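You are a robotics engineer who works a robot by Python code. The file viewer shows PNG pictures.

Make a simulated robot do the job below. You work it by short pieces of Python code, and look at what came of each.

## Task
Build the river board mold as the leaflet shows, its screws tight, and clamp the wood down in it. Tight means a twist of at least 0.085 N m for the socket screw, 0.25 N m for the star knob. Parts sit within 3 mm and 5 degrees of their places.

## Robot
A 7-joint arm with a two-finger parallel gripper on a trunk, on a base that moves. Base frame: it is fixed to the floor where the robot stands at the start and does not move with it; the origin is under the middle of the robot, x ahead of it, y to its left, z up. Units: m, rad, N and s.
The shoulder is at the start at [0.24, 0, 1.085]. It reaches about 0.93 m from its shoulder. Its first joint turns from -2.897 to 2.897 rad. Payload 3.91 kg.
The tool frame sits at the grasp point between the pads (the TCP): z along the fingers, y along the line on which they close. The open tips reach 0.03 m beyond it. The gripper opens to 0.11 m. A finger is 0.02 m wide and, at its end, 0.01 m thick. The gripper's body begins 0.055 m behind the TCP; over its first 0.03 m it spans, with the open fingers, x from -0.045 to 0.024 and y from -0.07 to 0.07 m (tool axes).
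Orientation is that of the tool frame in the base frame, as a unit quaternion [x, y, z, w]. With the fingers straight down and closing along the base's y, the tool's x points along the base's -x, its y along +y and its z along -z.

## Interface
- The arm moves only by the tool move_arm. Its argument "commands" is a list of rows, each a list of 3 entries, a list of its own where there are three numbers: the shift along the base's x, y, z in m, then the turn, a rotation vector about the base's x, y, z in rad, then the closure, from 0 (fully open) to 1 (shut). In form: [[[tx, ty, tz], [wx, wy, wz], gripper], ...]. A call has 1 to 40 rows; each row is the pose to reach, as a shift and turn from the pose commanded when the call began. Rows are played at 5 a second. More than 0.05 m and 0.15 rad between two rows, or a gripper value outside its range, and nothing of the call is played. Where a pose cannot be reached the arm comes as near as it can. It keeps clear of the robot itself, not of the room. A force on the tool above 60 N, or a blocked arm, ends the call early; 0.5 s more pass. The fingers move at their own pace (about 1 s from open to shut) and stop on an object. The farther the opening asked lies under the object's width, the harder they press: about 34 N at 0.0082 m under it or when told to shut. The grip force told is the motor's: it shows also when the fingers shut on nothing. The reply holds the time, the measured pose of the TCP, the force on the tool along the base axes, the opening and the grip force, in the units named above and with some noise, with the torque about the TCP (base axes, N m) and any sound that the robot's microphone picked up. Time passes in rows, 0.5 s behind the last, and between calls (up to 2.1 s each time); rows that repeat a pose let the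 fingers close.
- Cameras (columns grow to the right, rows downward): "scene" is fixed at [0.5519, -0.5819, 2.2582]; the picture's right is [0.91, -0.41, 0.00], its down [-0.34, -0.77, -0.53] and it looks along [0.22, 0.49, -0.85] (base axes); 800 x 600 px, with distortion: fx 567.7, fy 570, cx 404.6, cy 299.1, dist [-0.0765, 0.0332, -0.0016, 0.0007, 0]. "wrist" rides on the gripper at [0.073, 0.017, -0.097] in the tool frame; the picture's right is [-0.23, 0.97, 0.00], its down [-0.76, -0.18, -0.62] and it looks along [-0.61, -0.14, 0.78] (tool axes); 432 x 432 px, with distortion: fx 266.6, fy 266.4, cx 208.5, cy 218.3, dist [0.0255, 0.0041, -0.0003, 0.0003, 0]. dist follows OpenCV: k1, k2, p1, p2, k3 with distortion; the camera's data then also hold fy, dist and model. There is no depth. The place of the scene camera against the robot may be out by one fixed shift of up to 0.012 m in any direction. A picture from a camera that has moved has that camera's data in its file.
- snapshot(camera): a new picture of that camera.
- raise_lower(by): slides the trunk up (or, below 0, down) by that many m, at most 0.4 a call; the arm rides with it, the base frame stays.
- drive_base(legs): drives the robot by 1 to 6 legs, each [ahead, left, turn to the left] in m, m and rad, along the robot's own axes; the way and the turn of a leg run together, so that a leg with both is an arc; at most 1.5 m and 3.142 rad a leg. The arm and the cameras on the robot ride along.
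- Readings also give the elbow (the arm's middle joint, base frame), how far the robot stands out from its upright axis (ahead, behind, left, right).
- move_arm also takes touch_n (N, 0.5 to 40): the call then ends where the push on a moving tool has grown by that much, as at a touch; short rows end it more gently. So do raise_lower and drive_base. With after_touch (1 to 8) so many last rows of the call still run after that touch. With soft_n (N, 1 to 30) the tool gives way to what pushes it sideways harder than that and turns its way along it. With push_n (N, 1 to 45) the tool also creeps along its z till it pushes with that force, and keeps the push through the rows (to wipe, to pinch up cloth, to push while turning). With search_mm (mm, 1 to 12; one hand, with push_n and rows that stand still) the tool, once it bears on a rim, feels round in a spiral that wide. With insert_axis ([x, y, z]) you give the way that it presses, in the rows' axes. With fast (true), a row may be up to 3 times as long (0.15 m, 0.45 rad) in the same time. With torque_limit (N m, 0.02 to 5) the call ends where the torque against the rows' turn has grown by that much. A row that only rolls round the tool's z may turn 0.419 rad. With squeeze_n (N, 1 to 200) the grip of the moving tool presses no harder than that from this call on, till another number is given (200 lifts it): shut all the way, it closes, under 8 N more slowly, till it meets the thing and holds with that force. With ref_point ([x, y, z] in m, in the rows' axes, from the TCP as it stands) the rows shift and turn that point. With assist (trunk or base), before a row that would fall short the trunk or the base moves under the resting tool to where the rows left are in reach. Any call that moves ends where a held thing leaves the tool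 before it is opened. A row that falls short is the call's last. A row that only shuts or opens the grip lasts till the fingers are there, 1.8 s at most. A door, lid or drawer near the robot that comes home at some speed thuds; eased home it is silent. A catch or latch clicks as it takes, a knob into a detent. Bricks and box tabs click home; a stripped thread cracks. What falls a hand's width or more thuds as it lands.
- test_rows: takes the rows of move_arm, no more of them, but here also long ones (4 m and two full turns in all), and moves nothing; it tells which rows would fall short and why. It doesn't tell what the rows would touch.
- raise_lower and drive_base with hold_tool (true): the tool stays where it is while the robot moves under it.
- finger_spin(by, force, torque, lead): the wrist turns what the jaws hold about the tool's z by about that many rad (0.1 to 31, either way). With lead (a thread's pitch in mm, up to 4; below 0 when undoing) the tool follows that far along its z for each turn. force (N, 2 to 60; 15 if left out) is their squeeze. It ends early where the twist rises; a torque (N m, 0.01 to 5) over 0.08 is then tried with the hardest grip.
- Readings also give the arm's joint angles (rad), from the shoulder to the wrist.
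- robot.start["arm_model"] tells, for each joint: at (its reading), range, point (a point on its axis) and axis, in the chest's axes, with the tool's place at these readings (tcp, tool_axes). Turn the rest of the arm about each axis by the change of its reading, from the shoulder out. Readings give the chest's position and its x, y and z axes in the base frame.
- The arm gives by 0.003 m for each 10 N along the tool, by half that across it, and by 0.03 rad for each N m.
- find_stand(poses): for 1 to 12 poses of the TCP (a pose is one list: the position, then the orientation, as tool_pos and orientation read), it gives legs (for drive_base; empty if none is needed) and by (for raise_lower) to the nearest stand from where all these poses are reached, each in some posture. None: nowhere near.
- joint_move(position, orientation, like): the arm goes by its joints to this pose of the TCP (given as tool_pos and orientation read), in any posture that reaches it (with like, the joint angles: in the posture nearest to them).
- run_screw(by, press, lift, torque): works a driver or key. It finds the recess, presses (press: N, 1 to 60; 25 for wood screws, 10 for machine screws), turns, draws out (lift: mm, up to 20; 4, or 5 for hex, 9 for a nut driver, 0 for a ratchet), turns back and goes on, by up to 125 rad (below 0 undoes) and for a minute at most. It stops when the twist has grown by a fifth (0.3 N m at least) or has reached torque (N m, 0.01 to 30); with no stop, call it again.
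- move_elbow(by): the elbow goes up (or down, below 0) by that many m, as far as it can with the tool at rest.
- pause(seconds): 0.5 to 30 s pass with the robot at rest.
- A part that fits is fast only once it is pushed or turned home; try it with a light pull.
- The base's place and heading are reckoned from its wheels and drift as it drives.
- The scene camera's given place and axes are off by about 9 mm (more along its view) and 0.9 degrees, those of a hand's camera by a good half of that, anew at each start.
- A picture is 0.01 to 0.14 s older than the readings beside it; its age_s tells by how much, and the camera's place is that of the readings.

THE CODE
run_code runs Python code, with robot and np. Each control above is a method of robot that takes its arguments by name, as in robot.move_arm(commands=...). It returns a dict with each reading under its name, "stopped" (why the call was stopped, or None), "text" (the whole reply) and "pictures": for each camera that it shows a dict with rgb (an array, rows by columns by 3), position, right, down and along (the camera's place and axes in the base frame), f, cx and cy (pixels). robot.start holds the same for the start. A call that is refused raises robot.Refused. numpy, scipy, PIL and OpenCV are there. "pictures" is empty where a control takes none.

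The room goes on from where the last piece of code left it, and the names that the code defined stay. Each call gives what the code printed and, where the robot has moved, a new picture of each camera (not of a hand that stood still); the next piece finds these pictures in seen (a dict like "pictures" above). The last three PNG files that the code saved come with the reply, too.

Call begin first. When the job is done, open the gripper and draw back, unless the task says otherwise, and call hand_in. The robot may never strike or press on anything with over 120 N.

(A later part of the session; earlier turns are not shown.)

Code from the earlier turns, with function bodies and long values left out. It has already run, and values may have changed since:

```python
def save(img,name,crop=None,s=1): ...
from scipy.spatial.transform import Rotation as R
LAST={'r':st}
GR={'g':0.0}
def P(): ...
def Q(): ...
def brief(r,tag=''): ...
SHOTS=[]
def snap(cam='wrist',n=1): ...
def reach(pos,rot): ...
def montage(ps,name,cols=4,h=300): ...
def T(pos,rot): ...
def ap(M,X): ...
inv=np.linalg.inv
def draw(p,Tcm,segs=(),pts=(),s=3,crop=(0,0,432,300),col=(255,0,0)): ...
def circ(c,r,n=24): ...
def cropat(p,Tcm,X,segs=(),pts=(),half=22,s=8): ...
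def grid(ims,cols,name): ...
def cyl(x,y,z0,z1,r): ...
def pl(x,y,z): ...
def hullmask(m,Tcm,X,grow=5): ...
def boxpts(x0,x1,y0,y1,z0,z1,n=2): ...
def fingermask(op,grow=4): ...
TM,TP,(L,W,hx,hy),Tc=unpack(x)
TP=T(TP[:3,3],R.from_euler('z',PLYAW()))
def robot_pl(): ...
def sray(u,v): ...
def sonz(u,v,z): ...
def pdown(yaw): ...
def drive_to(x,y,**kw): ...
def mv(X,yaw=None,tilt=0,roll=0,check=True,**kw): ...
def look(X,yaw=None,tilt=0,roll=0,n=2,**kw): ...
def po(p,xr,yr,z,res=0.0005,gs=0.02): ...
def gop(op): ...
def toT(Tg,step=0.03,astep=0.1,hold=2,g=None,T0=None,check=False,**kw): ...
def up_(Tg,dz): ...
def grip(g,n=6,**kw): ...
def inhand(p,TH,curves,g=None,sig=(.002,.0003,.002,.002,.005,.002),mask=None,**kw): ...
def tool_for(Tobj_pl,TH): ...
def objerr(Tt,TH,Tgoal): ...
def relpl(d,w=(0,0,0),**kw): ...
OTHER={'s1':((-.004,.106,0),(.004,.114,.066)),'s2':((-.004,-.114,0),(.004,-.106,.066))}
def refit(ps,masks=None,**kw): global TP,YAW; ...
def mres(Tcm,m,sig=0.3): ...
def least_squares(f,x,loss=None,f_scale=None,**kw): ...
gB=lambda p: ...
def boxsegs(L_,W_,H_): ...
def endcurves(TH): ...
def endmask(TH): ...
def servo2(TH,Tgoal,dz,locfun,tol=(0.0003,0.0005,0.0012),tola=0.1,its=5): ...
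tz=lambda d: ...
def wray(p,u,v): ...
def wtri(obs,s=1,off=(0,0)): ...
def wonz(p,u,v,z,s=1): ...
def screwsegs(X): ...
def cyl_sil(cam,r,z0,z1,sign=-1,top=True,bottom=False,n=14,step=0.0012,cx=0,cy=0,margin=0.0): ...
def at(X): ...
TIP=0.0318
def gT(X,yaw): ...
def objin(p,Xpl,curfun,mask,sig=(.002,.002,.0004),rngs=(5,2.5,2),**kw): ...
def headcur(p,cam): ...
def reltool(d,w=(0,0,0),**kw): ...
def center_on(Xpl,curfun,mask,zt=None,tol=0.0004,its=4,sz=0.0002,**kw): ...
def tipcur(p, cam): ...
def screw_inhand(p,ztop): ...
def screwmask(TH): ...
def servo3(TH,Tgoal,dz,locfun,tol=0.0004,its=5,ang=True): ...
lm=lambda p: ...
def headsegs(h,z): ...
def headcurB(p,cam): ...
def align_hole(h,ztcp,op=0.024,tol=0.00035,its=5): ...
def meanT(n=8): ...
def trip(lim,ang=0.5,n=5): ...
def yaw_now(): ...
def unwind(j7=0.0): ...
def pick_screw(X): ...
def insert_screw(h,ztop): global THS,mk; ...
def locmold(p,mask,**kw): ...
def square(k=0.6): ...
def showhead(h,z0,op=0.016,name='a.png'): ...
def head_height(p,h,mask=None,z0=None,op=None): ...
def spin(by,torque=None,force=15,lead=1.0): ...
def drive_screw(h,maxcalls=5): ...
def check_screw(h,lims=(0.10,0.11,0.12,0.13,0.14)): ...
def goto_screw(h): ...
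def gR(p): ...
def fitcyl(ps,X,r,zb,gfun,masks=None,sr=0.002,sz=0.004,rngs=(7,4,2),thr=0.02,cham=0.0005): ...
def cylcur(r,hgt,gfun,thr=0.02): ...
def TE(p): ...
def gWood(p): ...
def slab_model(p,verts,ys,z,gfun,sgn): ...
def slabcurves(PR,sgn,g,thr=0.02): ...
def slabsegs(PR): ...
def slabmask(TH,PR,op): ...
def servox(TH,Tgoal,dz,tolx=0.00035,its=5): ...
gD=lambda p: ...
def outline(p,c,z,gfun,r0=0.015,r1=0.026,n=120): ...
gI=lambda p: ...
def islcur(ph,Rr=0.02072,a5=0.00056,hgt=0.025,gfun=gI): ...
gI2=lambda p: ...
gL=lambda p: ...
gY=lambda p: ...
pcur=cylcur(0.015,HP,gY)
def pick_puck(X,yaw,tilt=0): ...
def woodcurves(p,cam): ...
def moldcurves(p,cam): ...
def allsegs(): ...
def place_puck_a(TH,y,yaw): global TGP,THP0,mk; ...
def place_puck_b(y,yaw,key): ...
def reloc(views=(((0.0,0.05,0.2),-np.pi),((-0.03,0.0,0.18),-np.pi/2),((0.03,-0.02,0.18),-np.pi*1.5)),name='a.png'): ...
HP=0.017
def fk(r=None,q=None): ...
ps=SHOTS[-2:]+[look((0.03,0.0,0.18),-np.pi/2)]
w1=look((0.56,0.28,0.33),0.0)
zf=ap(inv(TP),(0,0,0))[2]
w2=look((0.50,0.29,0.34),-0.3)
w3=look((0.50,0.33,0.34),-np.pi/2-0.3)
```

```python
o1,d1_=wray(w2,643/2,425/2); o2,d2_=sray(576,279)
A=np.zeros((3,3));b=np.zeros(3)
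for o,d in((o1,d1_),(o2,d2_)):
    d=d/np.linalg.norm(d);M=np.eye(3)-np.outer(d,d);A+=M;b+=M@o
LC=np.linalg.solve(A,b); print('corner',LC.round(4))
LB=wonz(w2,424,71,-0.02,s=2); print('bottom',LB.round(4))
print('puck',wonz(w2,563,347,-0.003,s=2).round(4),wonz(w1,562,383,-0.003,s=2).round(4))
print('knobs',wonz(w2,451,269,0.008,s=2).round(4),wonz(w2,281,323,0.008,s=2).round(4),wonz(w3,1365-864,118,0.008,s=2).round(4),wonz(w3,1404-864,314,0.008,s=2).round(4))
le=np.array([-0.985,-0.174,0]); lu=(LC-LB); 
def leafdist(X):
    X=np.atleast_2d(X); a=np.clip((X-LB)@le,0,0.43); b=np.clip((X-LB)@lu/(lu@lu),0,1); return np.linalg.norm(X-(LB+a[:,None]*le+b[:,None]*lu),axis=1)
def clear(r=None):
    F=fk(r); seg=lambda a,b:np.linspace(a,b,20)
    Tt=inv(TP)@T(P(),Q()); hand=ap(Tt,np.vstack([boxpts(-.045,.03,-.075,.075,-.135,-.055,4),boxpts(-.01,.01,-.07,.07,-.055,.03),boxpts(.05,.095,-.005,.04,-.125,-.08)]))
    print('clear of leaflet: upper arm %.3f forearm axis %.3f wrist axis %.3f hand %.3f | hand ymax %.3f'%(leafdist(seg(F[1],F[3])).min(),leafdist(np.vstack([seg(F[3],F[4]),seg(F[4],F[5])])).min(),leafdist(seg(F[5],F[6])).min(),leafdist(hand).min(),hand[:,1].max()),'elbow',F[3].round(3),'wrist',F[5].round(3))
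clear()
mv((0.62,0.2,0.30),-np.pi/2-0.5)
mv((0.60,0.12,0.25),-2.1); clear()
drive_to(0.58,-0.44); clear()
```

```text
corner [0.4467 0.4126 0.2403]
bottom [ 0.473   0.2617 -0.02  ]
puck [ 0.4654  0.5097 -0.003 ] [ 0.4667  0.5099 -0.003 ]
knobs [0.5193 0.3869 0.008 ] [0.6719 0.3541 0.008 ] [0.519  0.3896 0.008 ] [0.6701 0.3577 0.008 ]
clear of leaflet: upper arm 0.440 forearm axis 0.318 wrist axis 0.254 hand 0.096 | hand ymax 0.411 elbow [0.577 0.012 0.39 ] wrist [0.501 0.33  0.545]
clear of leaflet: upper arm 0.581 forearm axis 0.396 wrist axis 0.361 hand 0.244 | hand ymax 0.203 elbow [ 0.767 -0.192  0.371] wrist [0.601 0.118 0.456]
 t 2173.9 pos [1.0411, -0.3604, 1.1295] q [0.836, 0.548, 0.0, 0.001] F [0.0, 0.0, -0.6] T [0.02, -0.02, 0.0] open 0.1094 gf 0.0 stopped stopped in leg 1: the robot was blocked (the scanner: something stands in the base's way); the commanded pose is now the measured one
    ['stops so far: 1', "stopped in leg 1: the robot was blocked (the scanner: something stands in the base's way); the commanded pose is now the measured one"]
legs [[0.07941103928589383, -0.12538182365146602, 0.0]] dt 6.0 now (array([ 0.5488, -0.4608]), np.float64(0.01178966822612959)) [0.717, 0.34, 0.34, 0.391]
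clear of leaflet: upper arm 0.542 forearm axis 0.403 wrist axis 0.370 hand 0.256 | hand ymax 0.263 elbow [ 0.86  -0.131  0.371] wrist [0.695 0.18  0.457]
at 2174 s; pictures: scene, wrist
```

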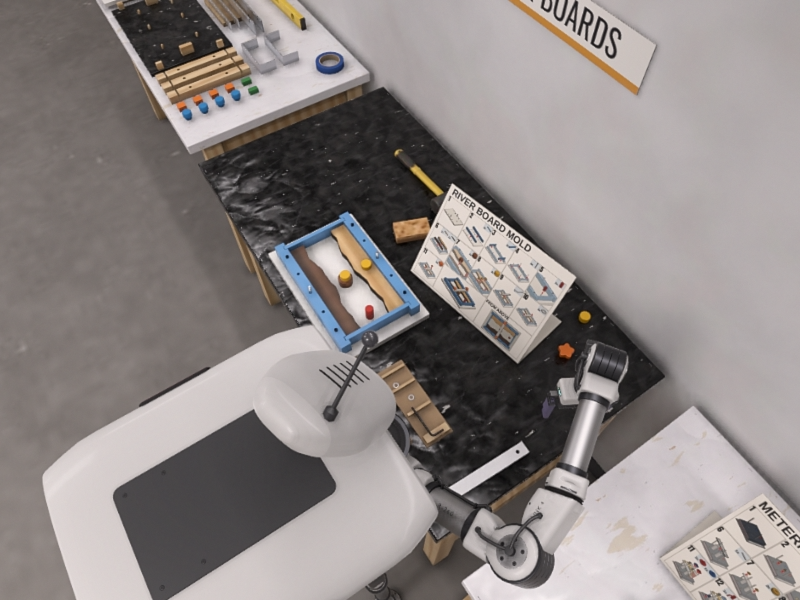

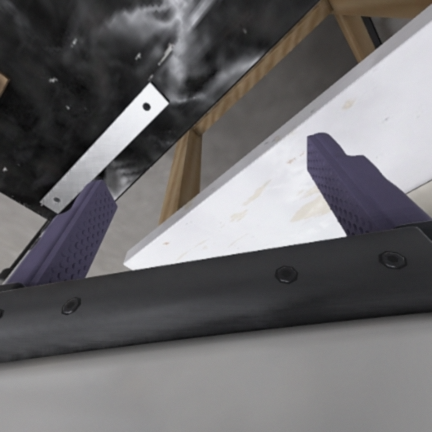

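```python
GR['g']=gop(0.05)
mv((0.60,0.33,0.16),-2.094,tilt=30); clear()
mv((0.55,0.47,0.11),-2.094,tilt=30,hold=1); clear()
u1=look((0.50,0.50,0.07),-2.094,tilt=30); clear()
print(LAST['r']['joint angles'])
save(u1['rgb'],'a.png',s=2)
print(reach(pl(0.476,0.504,0.015),Q()))
```

```text
clear of leaflet: upper arm 0.518 forearm axis 0.293 wrist axis 0.240 hand 0.106 | hand ymax 0.401 elbow [ 0.852 -0.034  0.259] wrist [0.688 0.279 0.339]
clear of leaflet: upper arm 0.407 forearm axis 0.196 wrist axis 0.162 hand 0.067 | hand ymax 0.543 elbow [0.749 0.078 0.238] wrist [0.637 0.418 0.288]
clear of leaflet: upper arm 0.351 forearm axis 0.146 wrist axis 0.131 hand 0.052 | hand ymax 0.573 elbow [0.702 0.106 0.221] wrist [0.588 0.448 0.249]
[0.555, 1.576, -1.475, 0.963, -1.306, 1.232, -0.67]
every row is in reach
at 2179 s; pictures: scene, wrist, a.png
```

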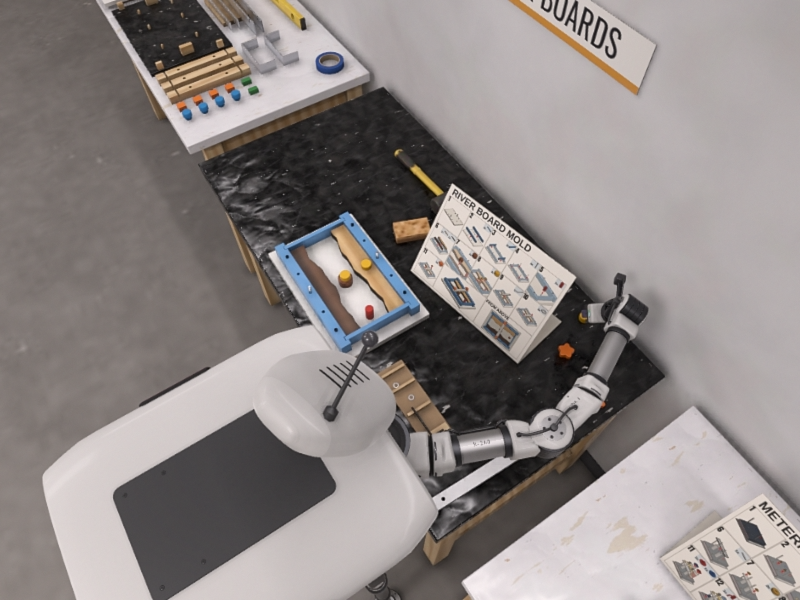

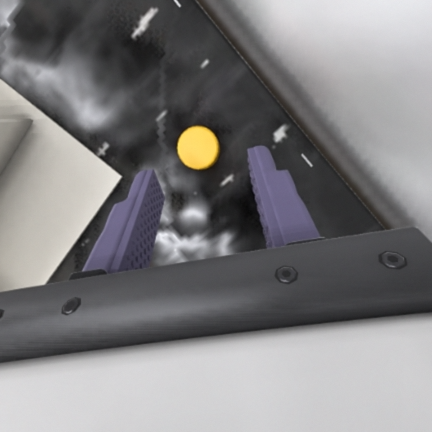

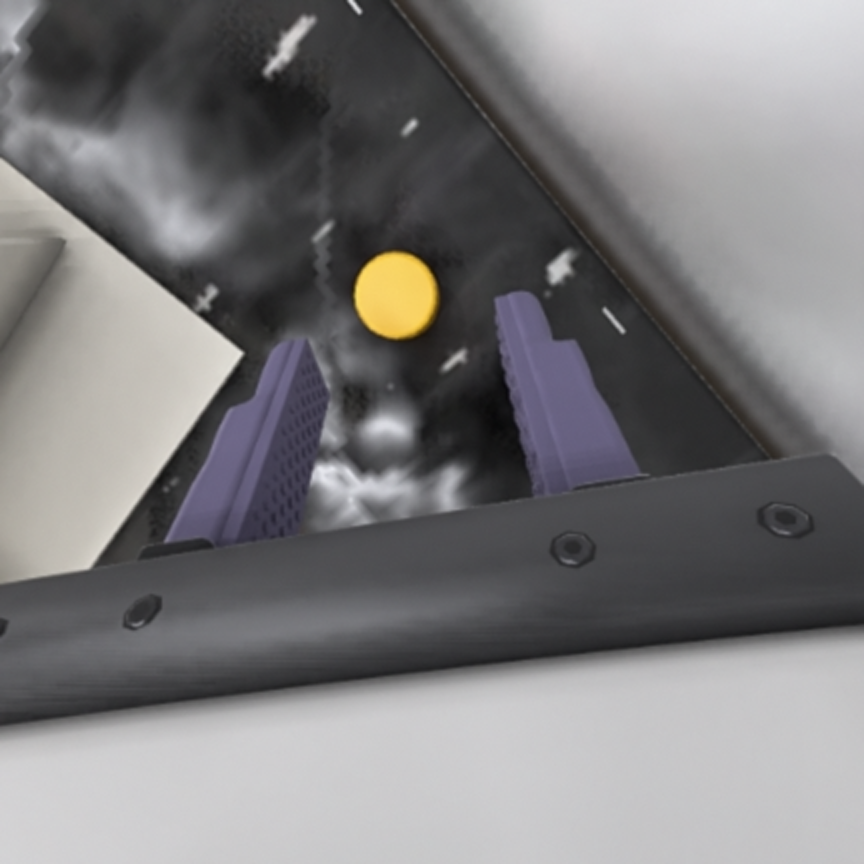

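```python
XU,rU=fitcyl([u1],(0.466,0.510,-0.003),0.015,-0.02,gY,masks=[fingermask(0.05,3)],rngs=(14,6,2.5,2),cham=0.001,sr=0.0002,sz=0.0005)
Rg=pdown(-2.094)*R.from_euler('y',np.radians(30))
Tg=T(pl(XU[0],XU[1],-0.0065)-Rg.apply((0,0,0.026)),Rg)
toT(up_(Tg,0.025),step=0.015,hold=3,touch_n=5); clear()
p=snap(n=2); To=objin(p,XU,pcur,fingermask(0.05,3),sig=(.003,.003,.0005),rngs=(8,4,2.5,2))
Tn=inv(TP)@TE(p); Xn=ap(Tn,To[:3,3]); G_=ap(Tn,(0,0,0.026)); print(Xn,G_)
d=np.array([Xn[0],Xn[1],-0.0065])-G_; print(d)
relpl((d[0],d[1],0),hold=2)
r=relpl((0,0,d[2]),n=6,hold=2,touch_n=4); brief(r); clear()
p=snap(n=2); To=objin(p,XU,pcur,fingermask(0.05,3),sig=(.003,.003,.0005),rngs=(8,4,2.5,2)); print('puck top in tool',To[:3,3], 'axis pt',ap(To,(0,0,-0.0035)))
```

```text
fitcyl n [54] cost 23.0 top [465.53 512.09  -3.67] diam 30.43
clear of leaflet: upper arm 0.329 forearm axis 0.127 wrist axis 0.123 hand 0.046 | hand ymax 0.577 elbow [0.686 0.113 0.206] wrist [0.565 0.454 0.217]
obj n [20, 20, 8, 8] cost 7.3 x(1e-3) [-0.05  0.69  0.47] sd [0.05 0.05 0.36]
[ 0.4655  0.5128 -0.0032] [0.4652 0.5124 0.0165]
[ 0.0003  0.0004 -0.023 ]
 t 2184.2 pos [1.337, -0.1033, 0.8952] q [0.806, 0.532, 0.217, -0.141] F [0.3, -0.2, -0.4] T [0.02, -0.03, 0.0] open 0.0499 gf 0.0 stopped None
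    ['mean force: [0.07, -0.03, -0.3]', "joints allow a turn about the tool's z of: [3.84, -2.269]", 'stops so far: 1']
clear of leaflet: upper arm 0.323 forearm axis 0.130 wrist axis 0.129 hand 0.056 | hand ymax 0.578 elbow [0.684 0.113 0.195] wrist [0.565 0.454 0.195]
obj n [20, 20, 8, 8] cost 15.2 x(1e-3) [-0.23 -0.02  0.64] sd [0.05 0.05 0.31]
puck top in tool [ 0.0009 -0.0004  0.0239] axis pt [-0.0008 -0.0004  0.0269]
at 2184 s; pictures: scene, wrist
```

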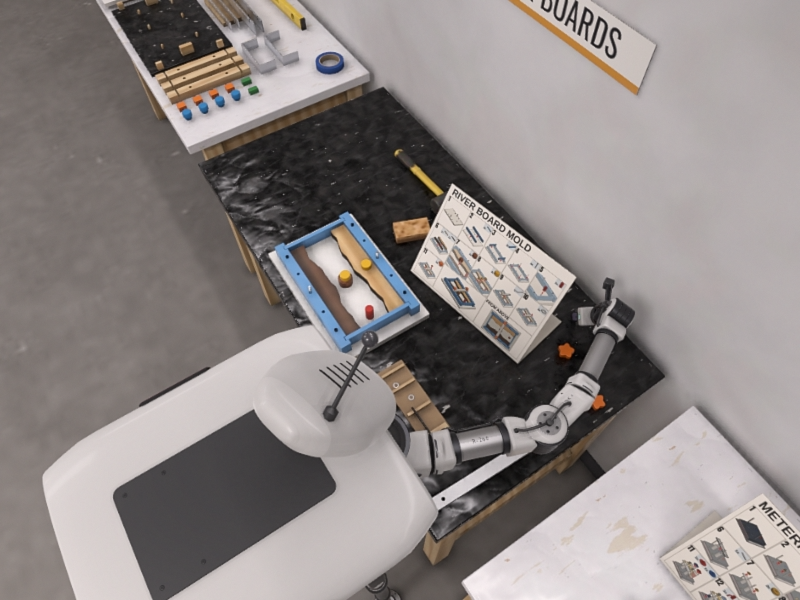

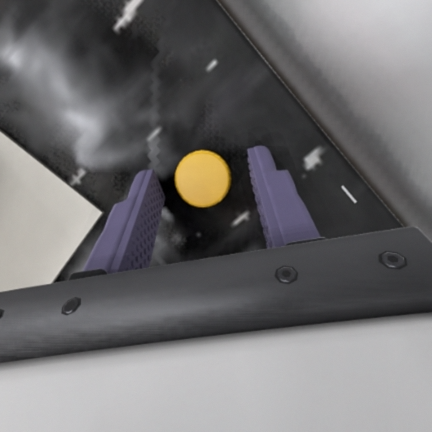

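```python
relpl((0,0,-0.001),hold=2,touch_n=4)
r=grip(1.0,n=6,squeeze_n=20); op=r['opening']
r=relpl((0.003,0,0.025),n=3,hold=2)
p=snap(n=3); TH0=To.copy(); TH0[1,3]=0; cam=ap(inv(TH0),TM[:3,3])
THP=inhand(p,TH0,pcur(p,cam),sig=(.001,.001,.001,.02,.02,.0001),mask=fingermask(op+0.001,2),rngs=(5,2.5,2)); print(THP.round(4))
save(cropat(p,inv(TM)@THP,(0,0,0),cyl(0,0,-HP,0,0.015),half=60,s=6),'a.png')
mv((0.55,0.48,0.08),-2.094,tilt=30); clear()
mv((0.61,0.33,0.14),-2.094,tilt=30); clear()
mv((0.60,0.10,0.16),-2.094,tilt=30); clear()
```

```text
t 2187.6 pos [1.3386, -0.1034, 0.8937] q [0.806, 0.533, 0.216, -0.141] F [0.4, 1.1, -0.6] T [-0.01, 0.01, 0.01] open 0.0287 gf 17.7 stopped None
    ['mean force: [0.01, 0.12, -0.16]', "joints allow a turn about the tool's z of: [3.84, -2.269]", 'stops so far: 1']
inhand n [13, 0, 0, 0] cost 1.9 x(1e-3) [ 0.11  0.12  1.2   2.24  4.19 -0.  ] sd [ 0.1   0.12  0.48 19.74 19.54  0.1 ]
[[-0.7518  0.4346  0.4959  0.0015]
 [ 0.5016  0.8651  0.0023  0.0002]
 [-0.428   0.2504 -0.8684  0.0228]
 [ 0.      0.      0.      1.    ]]
clear of leaflet: upper arm 0.392 forearm axis 0.194 wrist axis 0.167 hand 0.077 | hand ymax 0.552 elbow [0.742 0.083 0.223] wrist [0.639 0.428 0.259]
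clear of leaflet: upper arm 0.518 forearm axis 0.294 wrist axis 0.242 hand 0.106 | hand ymax 0.403 elbow [ 0.857 -0.039  0.247] wrist [0.698 0.278 0.317]
clear of leaflet: upper arm 0.542 forearm axis 0.432 wrist axis 0.375 hand 0.218 | hand ymax 0.172 elbow [ 0.907 -0.224  0.243] wrist [0.688 0.049 0.338]
at 2194 s; pictures: scene, wrist, a.png
```

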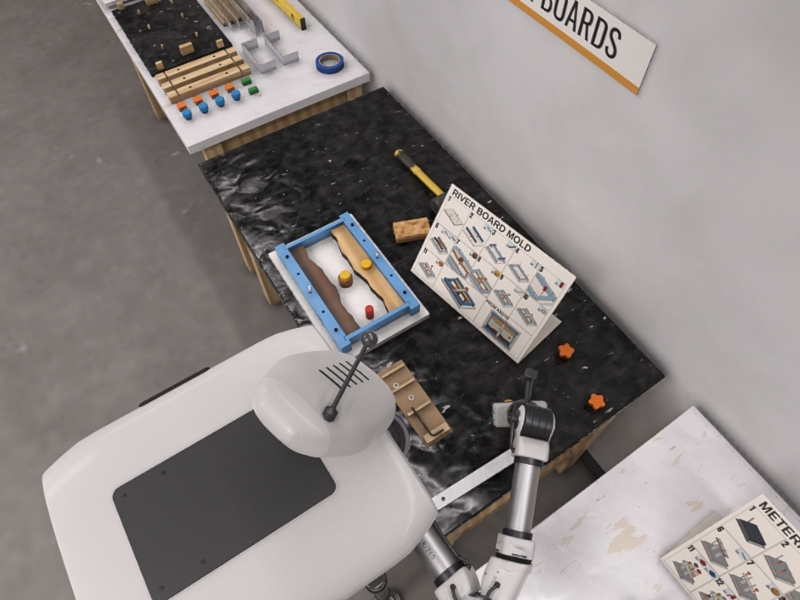

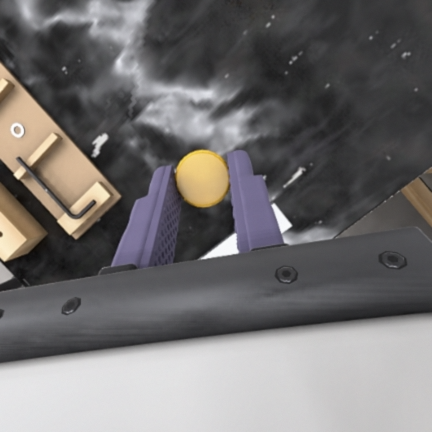

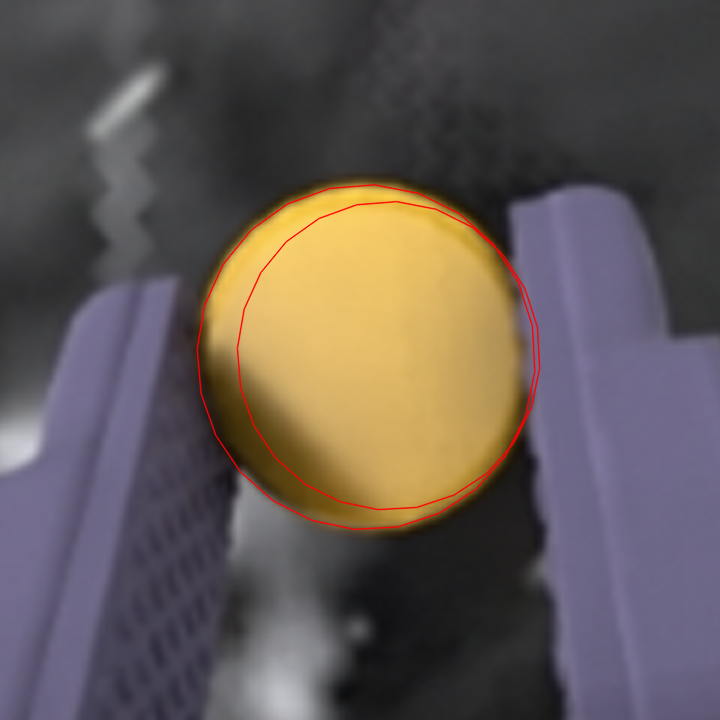

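```python
drive_to(0.33,-0.62)
mk=hullmask(fingermask(0.029,3),inv(TM)@THP,np.vstack([circ((0,0,0),0.015),circ((0,0,-HP),0.015)]),4)
ps=[look((0.10,0.03,0.2),-np.pi,tilt=15),look((-0.02,0.03,0.2),-np.pi,tilt=15),look((0.0,-0.03,0.17),-np.pi,tilt=30)]
refit(ps,masks=[mk]*3,rngs=(24,16,8,4,2.5,2))
grid([draw(p,inv(p['Tt']@TM)@TP,allsegs(),s=2) for p in ps],2,'a.png')
print(robot_pl(),LAST['r']['joint angles'])
```

```text
t 2196.2 pos [0.7711, -0.0825, 1.0391] q [0.808, 0.53, 0.214, -0.142] F [-0.6, -0.4, 0.2] T [0.02, -0.02, 0.01] open 0.0288 gf 17.6 stopped None
    ['stops so far: 1']
legs [[-0.15662559742049825, 0.2207073278366971, 0.0]] dt 2.6 now (array([ 0.3341, -0.6147]), np.float64(0.008155271195617292)) [0.604, 0.34, 0.34, 0.43]
fitN n [385, 360, 219] cost 124.8 shift mm [ 4.23  5.21 -0.12] yaw -0.18 sd [0.28 0.28 0.2 ] 0.04
(array([ 0.332 , -0.6195]), np.float64(0.011229261294992104)) [0.171, 1.943, -1.415, 2.056, -1.66, 1.7, 1.894]
at 2202 s; pictures: scene, wrist, a.png
```

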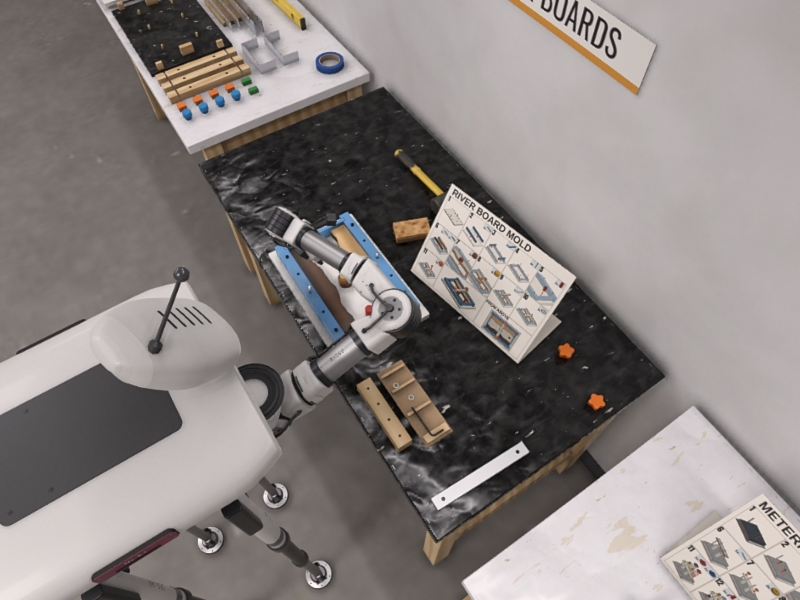

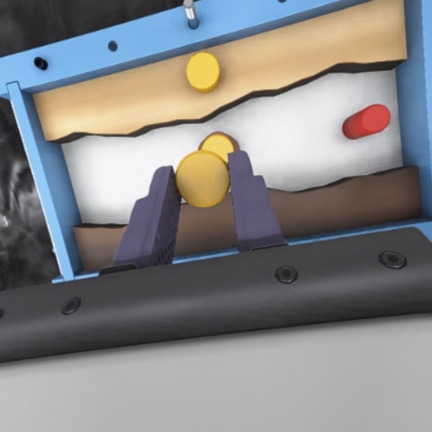

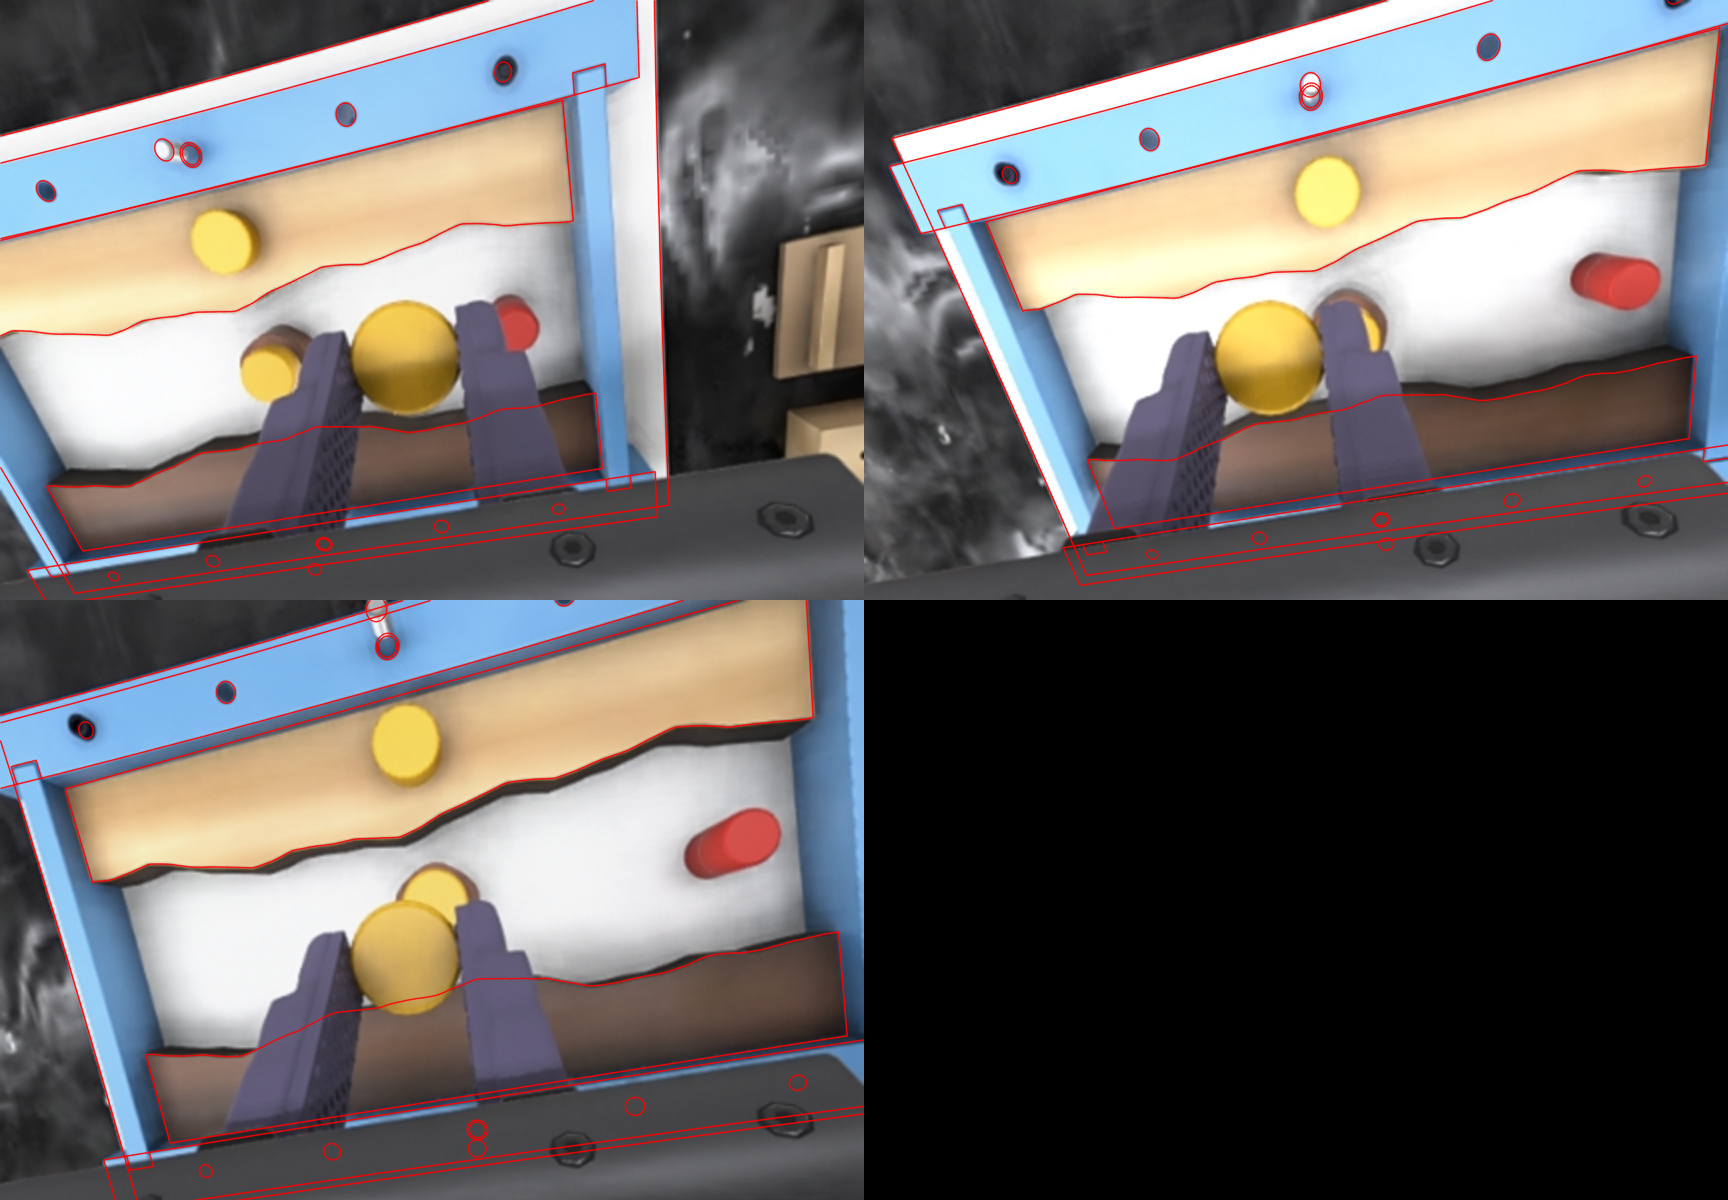

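```python
Rg=pdown(-np.pi)*R.from_euler('y',np.radians(29.8))
THP0=THP.copy(); THP0[:3,:3]=Rg.inv().as_matrix()@TP[:3,:3]; THP0[:3,3]=(0.0013,0.0,0.0231)
TGP=T((0,-0.070,0.025+HP),R.identity()); Tt=tool_for(TGP,THP0)
toT(up_(Tt,0.05),check=True,hold=1)
toT(up_(Tt,0.012),hold=3,step=0.015,touch_n=5)
p,Tn=servo3(THP0,TGP,0.012,lambda p:locmold(p,mk,rngs=(5,3,2)),tol=0.0006,its=3,ang=False)
objerr(inv(TP)@TE(p),THP0,up_(TGP,0.012))
save(draw(p,inv(TP@Tn@TM)@TP,allsegs()+cyl(0,0,0.025,0.0415,0.015),s=3),'a.png'); print(fk().round(3))
```

```text
locate n [0, 0, 0, 0, 0, 0, 0, 0, 0, 0, 0, 11, 0, 0, 0, 17, 67] cost 9.9 x(1e-3) [-0.64 -0.63  0.91  1.16  0.32  0.06] sd [0.12 0.12 0.16 1.05 1.09 0.7 ]
  obj-goal mm [ 1.06 -0.53 -0.79] deg [ 0.26 -0.13 -0.3 ]
locate n [0, 0, 0, 0, 0, 0, 0, 0, 0, 0, 0, 0, 0, 9, 0, 0, 0, 17, 67] cost 9.3 x(1e-3) [-0.94  0.46  0.77  1.02 -0.08 -0.26] sd [0.12 0.12 0.16 1.05 1.09 0.7 ]
  obj-goal mm [-0.65  0.67 -0.8 ] deg [ 0.27 -0.09 -0.31]
locate n [0, 0, 0, 0, 0, 0, 0, 0, 0, 0, 0, 10, 0, 0, 0, 18, 67] cost 9.4 x(1e-3) [-0.02  0.29  0.99  1.33  0.14 -1.  ] sd [0.12 0.12 0.16 1.05 1.09 0.7 ]
  obj-goal mm [ 0.34 -0.01  0.13] deg [ 0.27 -0.07 -0.31]
  obj-goal mm [ 0.08 -0.49  0.99] deg [ 0.26 -0.11 -0.4 ]
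[[ 0.329 -0.379  0.313]
 [ 0.329 -0.379  0.213]
 [ 0.337 -0.276  0.243]
 [ 0.32  -0.031  0.313]
 [ 0.205 -0.061  0.298]
 [-0.001 -0.186  0.251]
 [-0.001 -0.151  0.191]
 [-0.    -0.084  0.074]]
at 2207 s; pictures: scene, wrist, a.png
```

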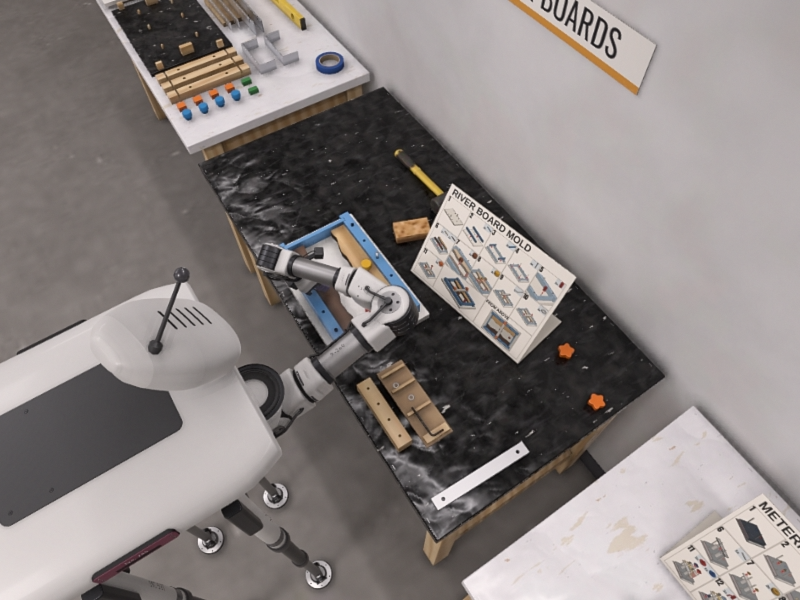

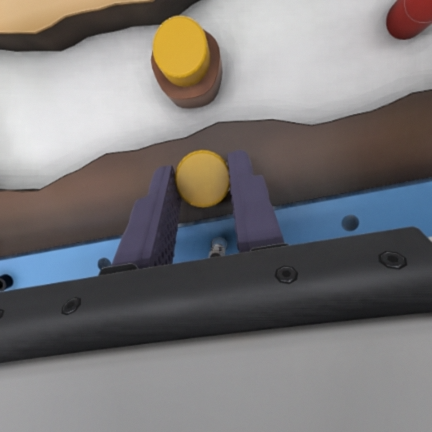

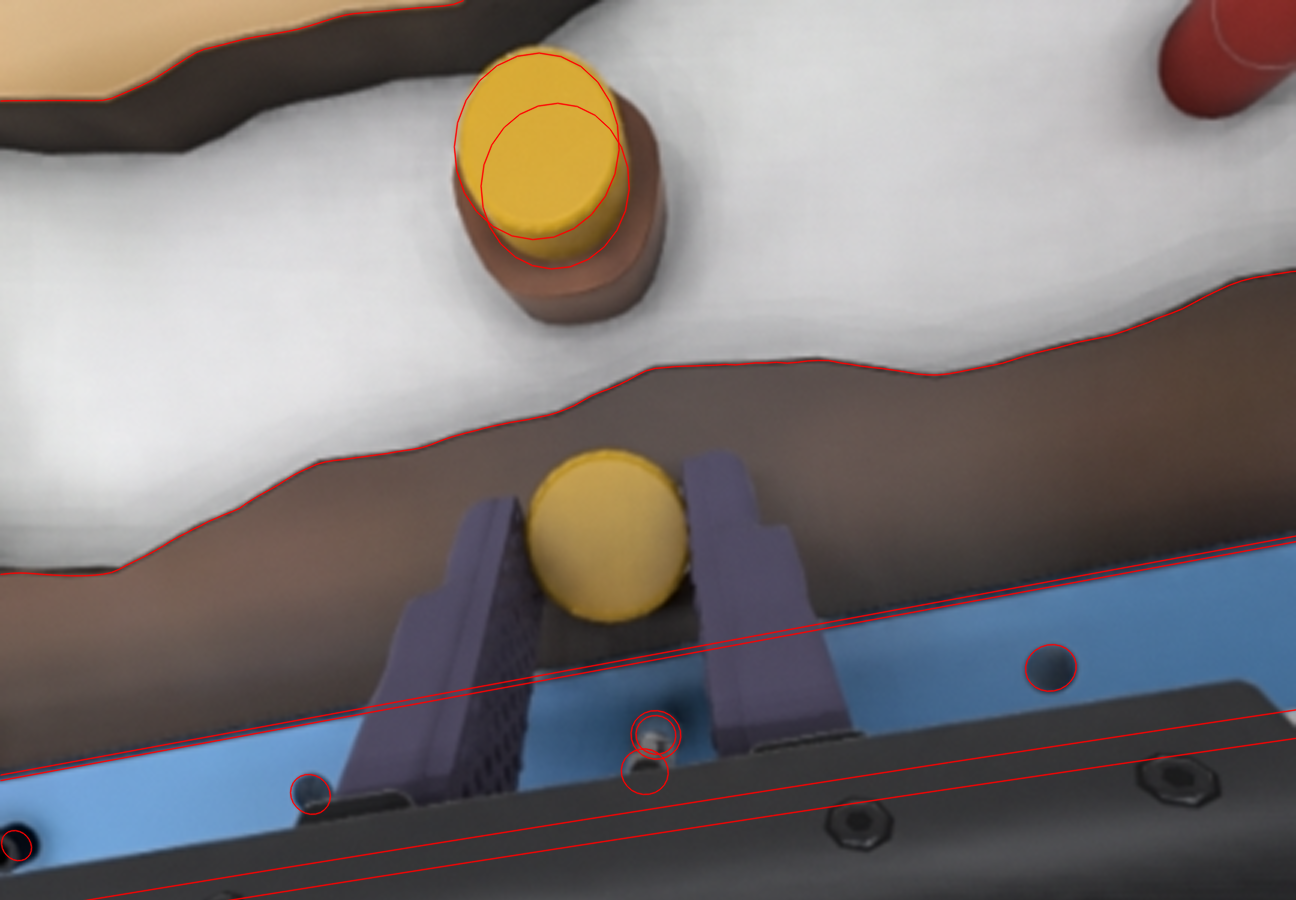

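```python
place_puck_b(-0.070,-np.pi,'p3')
GR['g']=0.0
ps=[look((0.0,0.03,0.15),-np.pi),look((0.02,0.0,0.15),-np.pi/2),look((0.0,-0.03,0.16),0.0)]
refit(ps,rngs=(4,2.5,2),sig=(.001,.001,.0003,.002))
for p in ps: p['useTt']=True
for y in (0.07,0,-0.07): fitcyl(ps,(0,y,0.0415),0.015,0.0245,gY,rngs=(5,2.5,2),cham=0.001,sr=0.0003,sz=0.001)
grid([po(p,(-0.06,0.06),(-0.13,0.13),0.0415,0.0003,0.01)[:860,:400] for p in ps],3,'b.png')
```

```text
stopped in row 9: the force on the tool changed by as much as was asked; the commanded pose now lies on the row's line, as far along as the tool got [0.4, 0.5, 0.1]
  obj-goal mm [-0.37 -0.63 -1.21] deg [ 0.25 -0.15 -0.33]
 t 2211.8 pos [0.7012, 0.296, 0.9395] q [0.964, 0.053, 0.259, -0.013] F [-0.3, 0.7, -0.3] T [-0.02, 0.01, 0.0] open 0.0437 gf 0.0 stopped None
    ['mean force: [0.01, 0.01, 0.14]', "joints allow a turn about the tool's z of: [0.873, -5.236]", 'stops so far: 1']
obj n [20, 20, 8, 8] cost 10.6 x(1e-3) [-0.44 -0.58 -0.32] sd [0.04 0.06 0.26]
puck at [ -0.44 -70.58  41.68]
fitN n [200, 152, 217] cost 89.4 shift mm [-0.02 -0.41  0.61] yaw -0.05 sd [0.29 0.26 0.2 ] 0.04
fitcyl n [52, 52, 52] cost 60.7 top [ 0.76 72.02 39.88] diam 30.34
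fitcyl n [54, 54, 54] cost 33.1 top [ 0.41  1.07 40.98] diam 29.77
fitcyl n [54, 54, 54] cost 31.1 top [ -0.38 -70.94  41.02] diam 30.03
at 2224 s; pictures: scene, wrist, a.png, b.png
```

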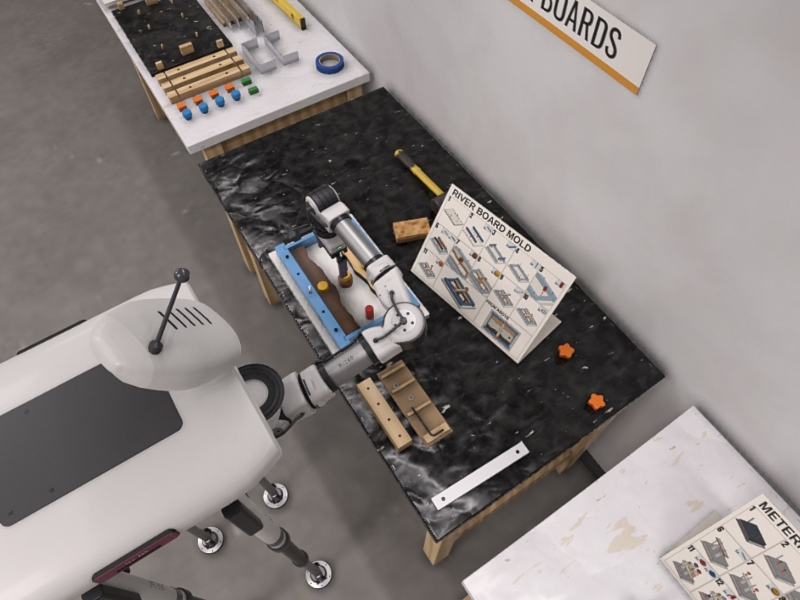

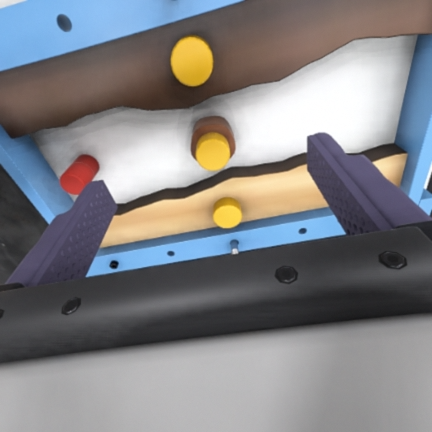

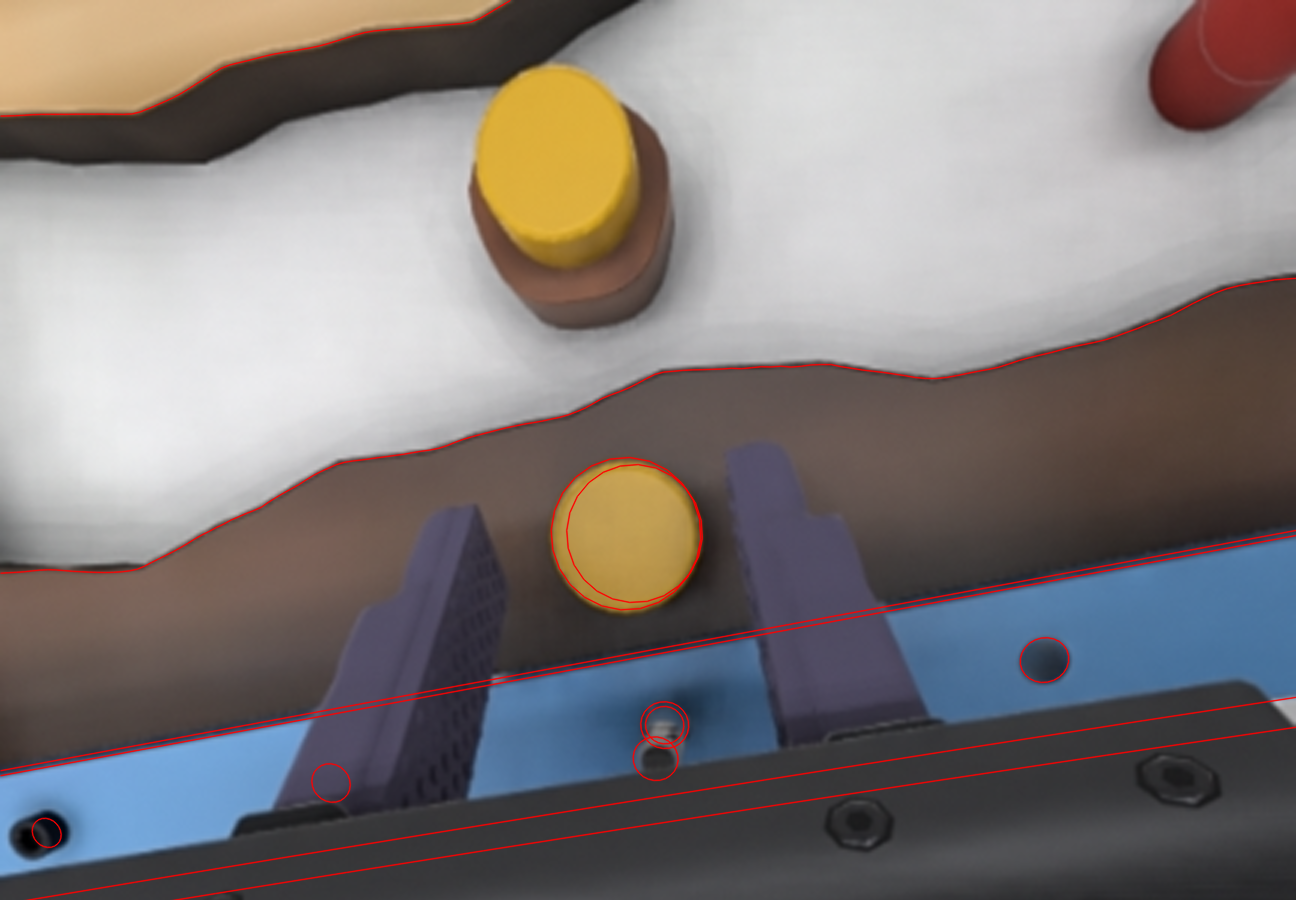

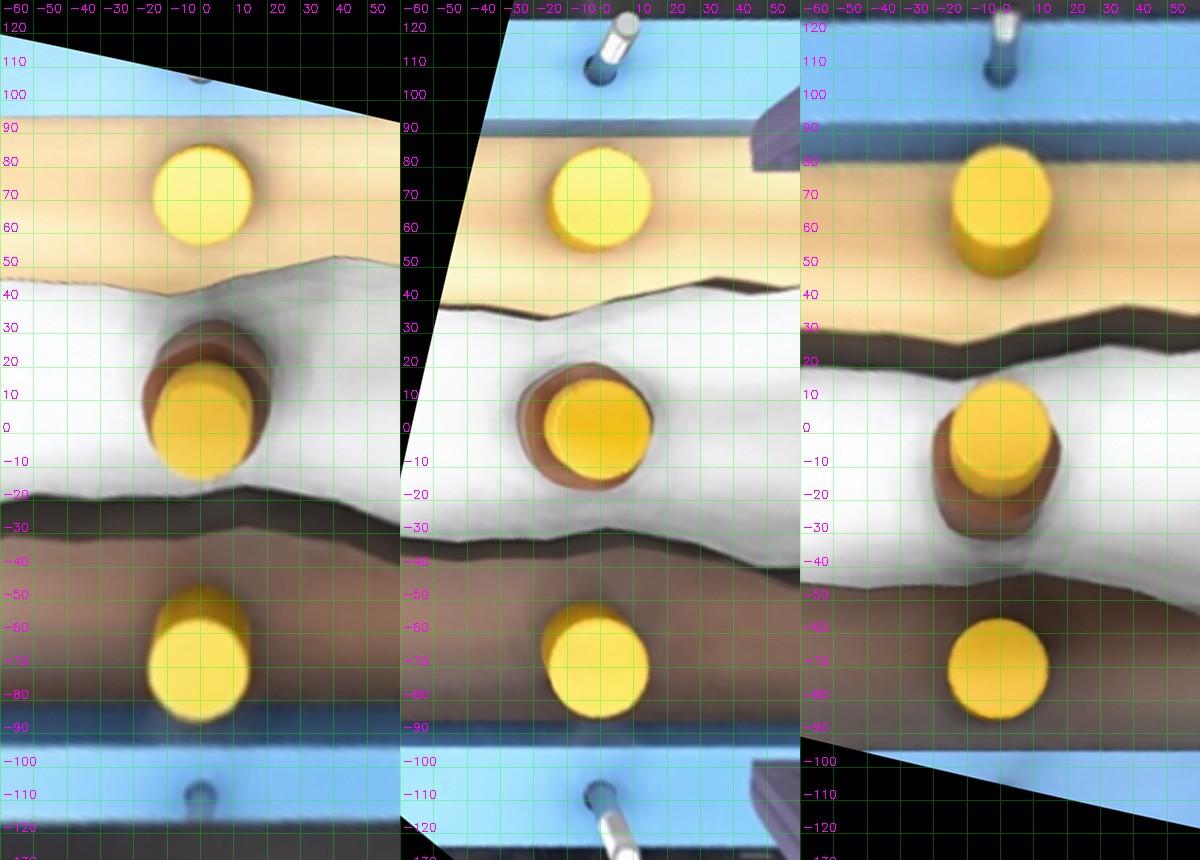

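```python
del OTHER['p1']
mv((0,0.03,0.13),-np.pi/2); mv((0,0.07,0.11),-np.pi)
Tg=gT((0.0,0.071,0.0415+TIP-0.012),-np.pi)
toT(up_(Tg,0.02),g=gop(0.044),hold=5)
m_=fingermask(0.044,3)
def puck_xy(y,m_):
    p=snap(n=3); sv=dict(OTHER); OTHER['tmp']=((-.015,y-.015,0.025),(.015,y+.015,.043)); Tn=locmold(p,m_,verbose=False); del OTHER['tmp']; p['Tt']=TP@Tn; p['useTt']=True
    To=objin(p,(0,y,0.0418),pcur,m_,sig=(.002,.002,.0001),verbose=False); X=ap(Tn,To[:3,3]); print('puck',(X*1000).round(2),'tool axis',(ap(Tn,(0,0,To[2,3]))*1000).round(2)); return X,Tn,To
X,Tn,To=puck_xy(0.07,m_)
r=reltool((0,To[1,3],To[2,3]-(TIP-0.011)),n=5,hold=2,touch_n=4); print(r['stopped'])
r=grip(1.0,n=6,squeeze_n=15)
relpl((0,0,0.004),hold=2)
p=snap(n=3); TH0=To.copy(); TH0[1,3]=0; TH0[2,3]=TIP-0.011; cam=ap(inv(TH0),TM[:3,3])
TH=inhand(p,TH0,pcur(p,cam),sig=(.001,.0005,.0006,.005,.005,.0001),mask=fingermask(0.03,2),rngs=(5,2.5,2)); print(TH[:3,3])
mk=hullmask(fingermask(0.029,3),inv(TM)@TH,np.vstack([circ((0,0,0),0.015),circ((0,0,-HP),0.015)]),4)
THP0=TH.copy(); THP0[:3,:3]=(inv(gT((0,0,0),-np.pi))@TP)[:3,:3]
TGP=T((-0.0006,0.0698,0.0418),R.identity())
p,Tn=servo3(THP0,TGP,0.004,lambda p:locmold(p,mk,rngs=(5,3,2),verbose=False),tol=0.0005,its=4,ang=False)
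```

```text
puck [ 0.13 70.64 41.58] tool axis [-0.1  69.27 41.57]
None
 t 2237.0 pos [0.8532, 0.3137, 0.9407] q [0.998, 0.057, 0.001, -0.001] F [0.2, -0.1, -1.0] T [0.02, 0.01, 0.05] open 0.0291 gf 13.2 stopped None
    ['mean force: [-0.19, -0.04, 0.03]', "joints allow a turn about the tool's z of: [1.745, -4.363]", 'stops so far: 1']
inhand n [10, 16, 0, 0] cost 15.6 x(1e-3) [-0.31 -0.74 -1.24 -1.08  0.67 -0.  ] sd [0.12 0.17 0.29 4.92 4.95 0.1 ]
[ 0.0006 -0.0003  0.022 ]
  obj-goal mm [-0.03  0.56 -1.04] deg [ 0.43  0.06 -0.18]
  obj-goal mm [ 0.27 -0.89 -0.11] deg [ 0.38  0.04 -0.2 ]
  obj-goal mm [ 0.02  0.29 -0.37] deg [ 0.35  0.09 -0.2 ]
at 2239 s; pictures: scene, wrist
```

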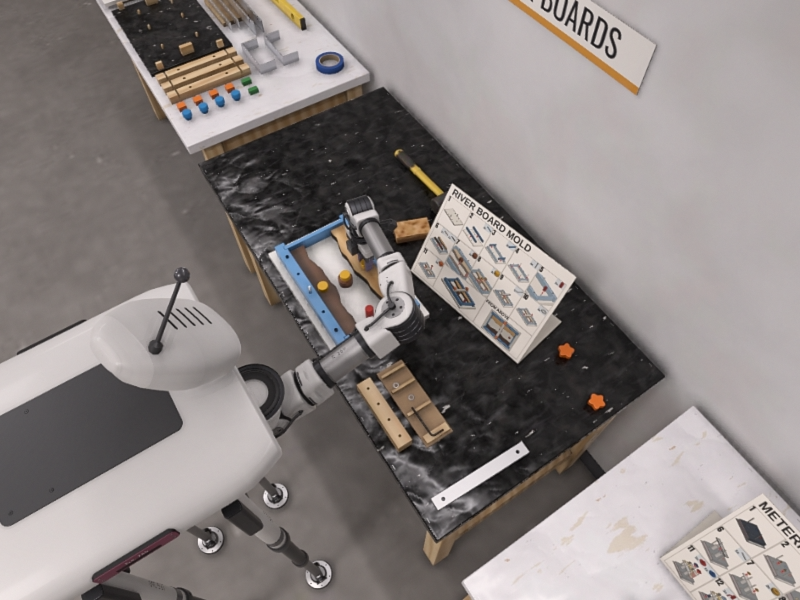

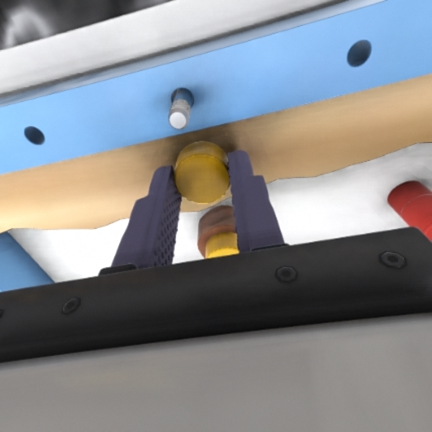

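```python
r=relpl((0,0,-0.008),n=8,hold=1,touch_n=3); print(r['stopped'])
assert r['stopped']
grip(gop(0.044),n=6); relpl((0,0,0.02),n=3,hold=2)
puck_xy(0.07,fingermask(0.044,3))
OTHER['p1']=((-.015,.055,0.025),(.015,.085,.043))
relpl((0,0,0.06),hold=0)
GR['g']=0.0
mv((0.35,0.0,0.18),-np.pi)
b1=look((0.66,-0.005,0.18),-np.pi/2)
b2=look((0.655,0.10,0.08),-np.pi)
b3=look((0.655,-0.06,0.08),-np.pi)
print(LAST['r']['joint angles'])
save(np.hstack([p['rgb'][:300] for p in (b1,b2,b3)]),'a.png',s=1.3)
grid([po(p,(0.60,0.72),(-0.16,0.15),-0.012,0.0003,0.01)[:1030,:400] for p in (b1,b2,b3)],3,'b.png')
```

```text
stopped in row 8: the force on the tool changed by as much as was asked; the commanded pose now lies on the row's line, as far along as the tool got
 t 2242.8 pos [0.8522, 0.3128, 0.9408] q [0.998, 0.057, 0.001, -0.001] F [-0.4, -0.2, 0.2] T [0.01, -0.01, 0.0] open 0.0439 gf 0.0 stopped None
    ['mean force: [-0.11, -0.14, -0.16]', "joints allow a turn about the tool's z of: [1.745, -4.363]", 'stops so far: 1']
puck [-0.29 70.21 41.58] tool axis [ 0.05 69.14 41.58]
[1.796, 1.848, -1.569, 1.946, -1.311, 1.48, 0.148]
at 2257 s; pictures: scene, wrist, a.png, b.png
```

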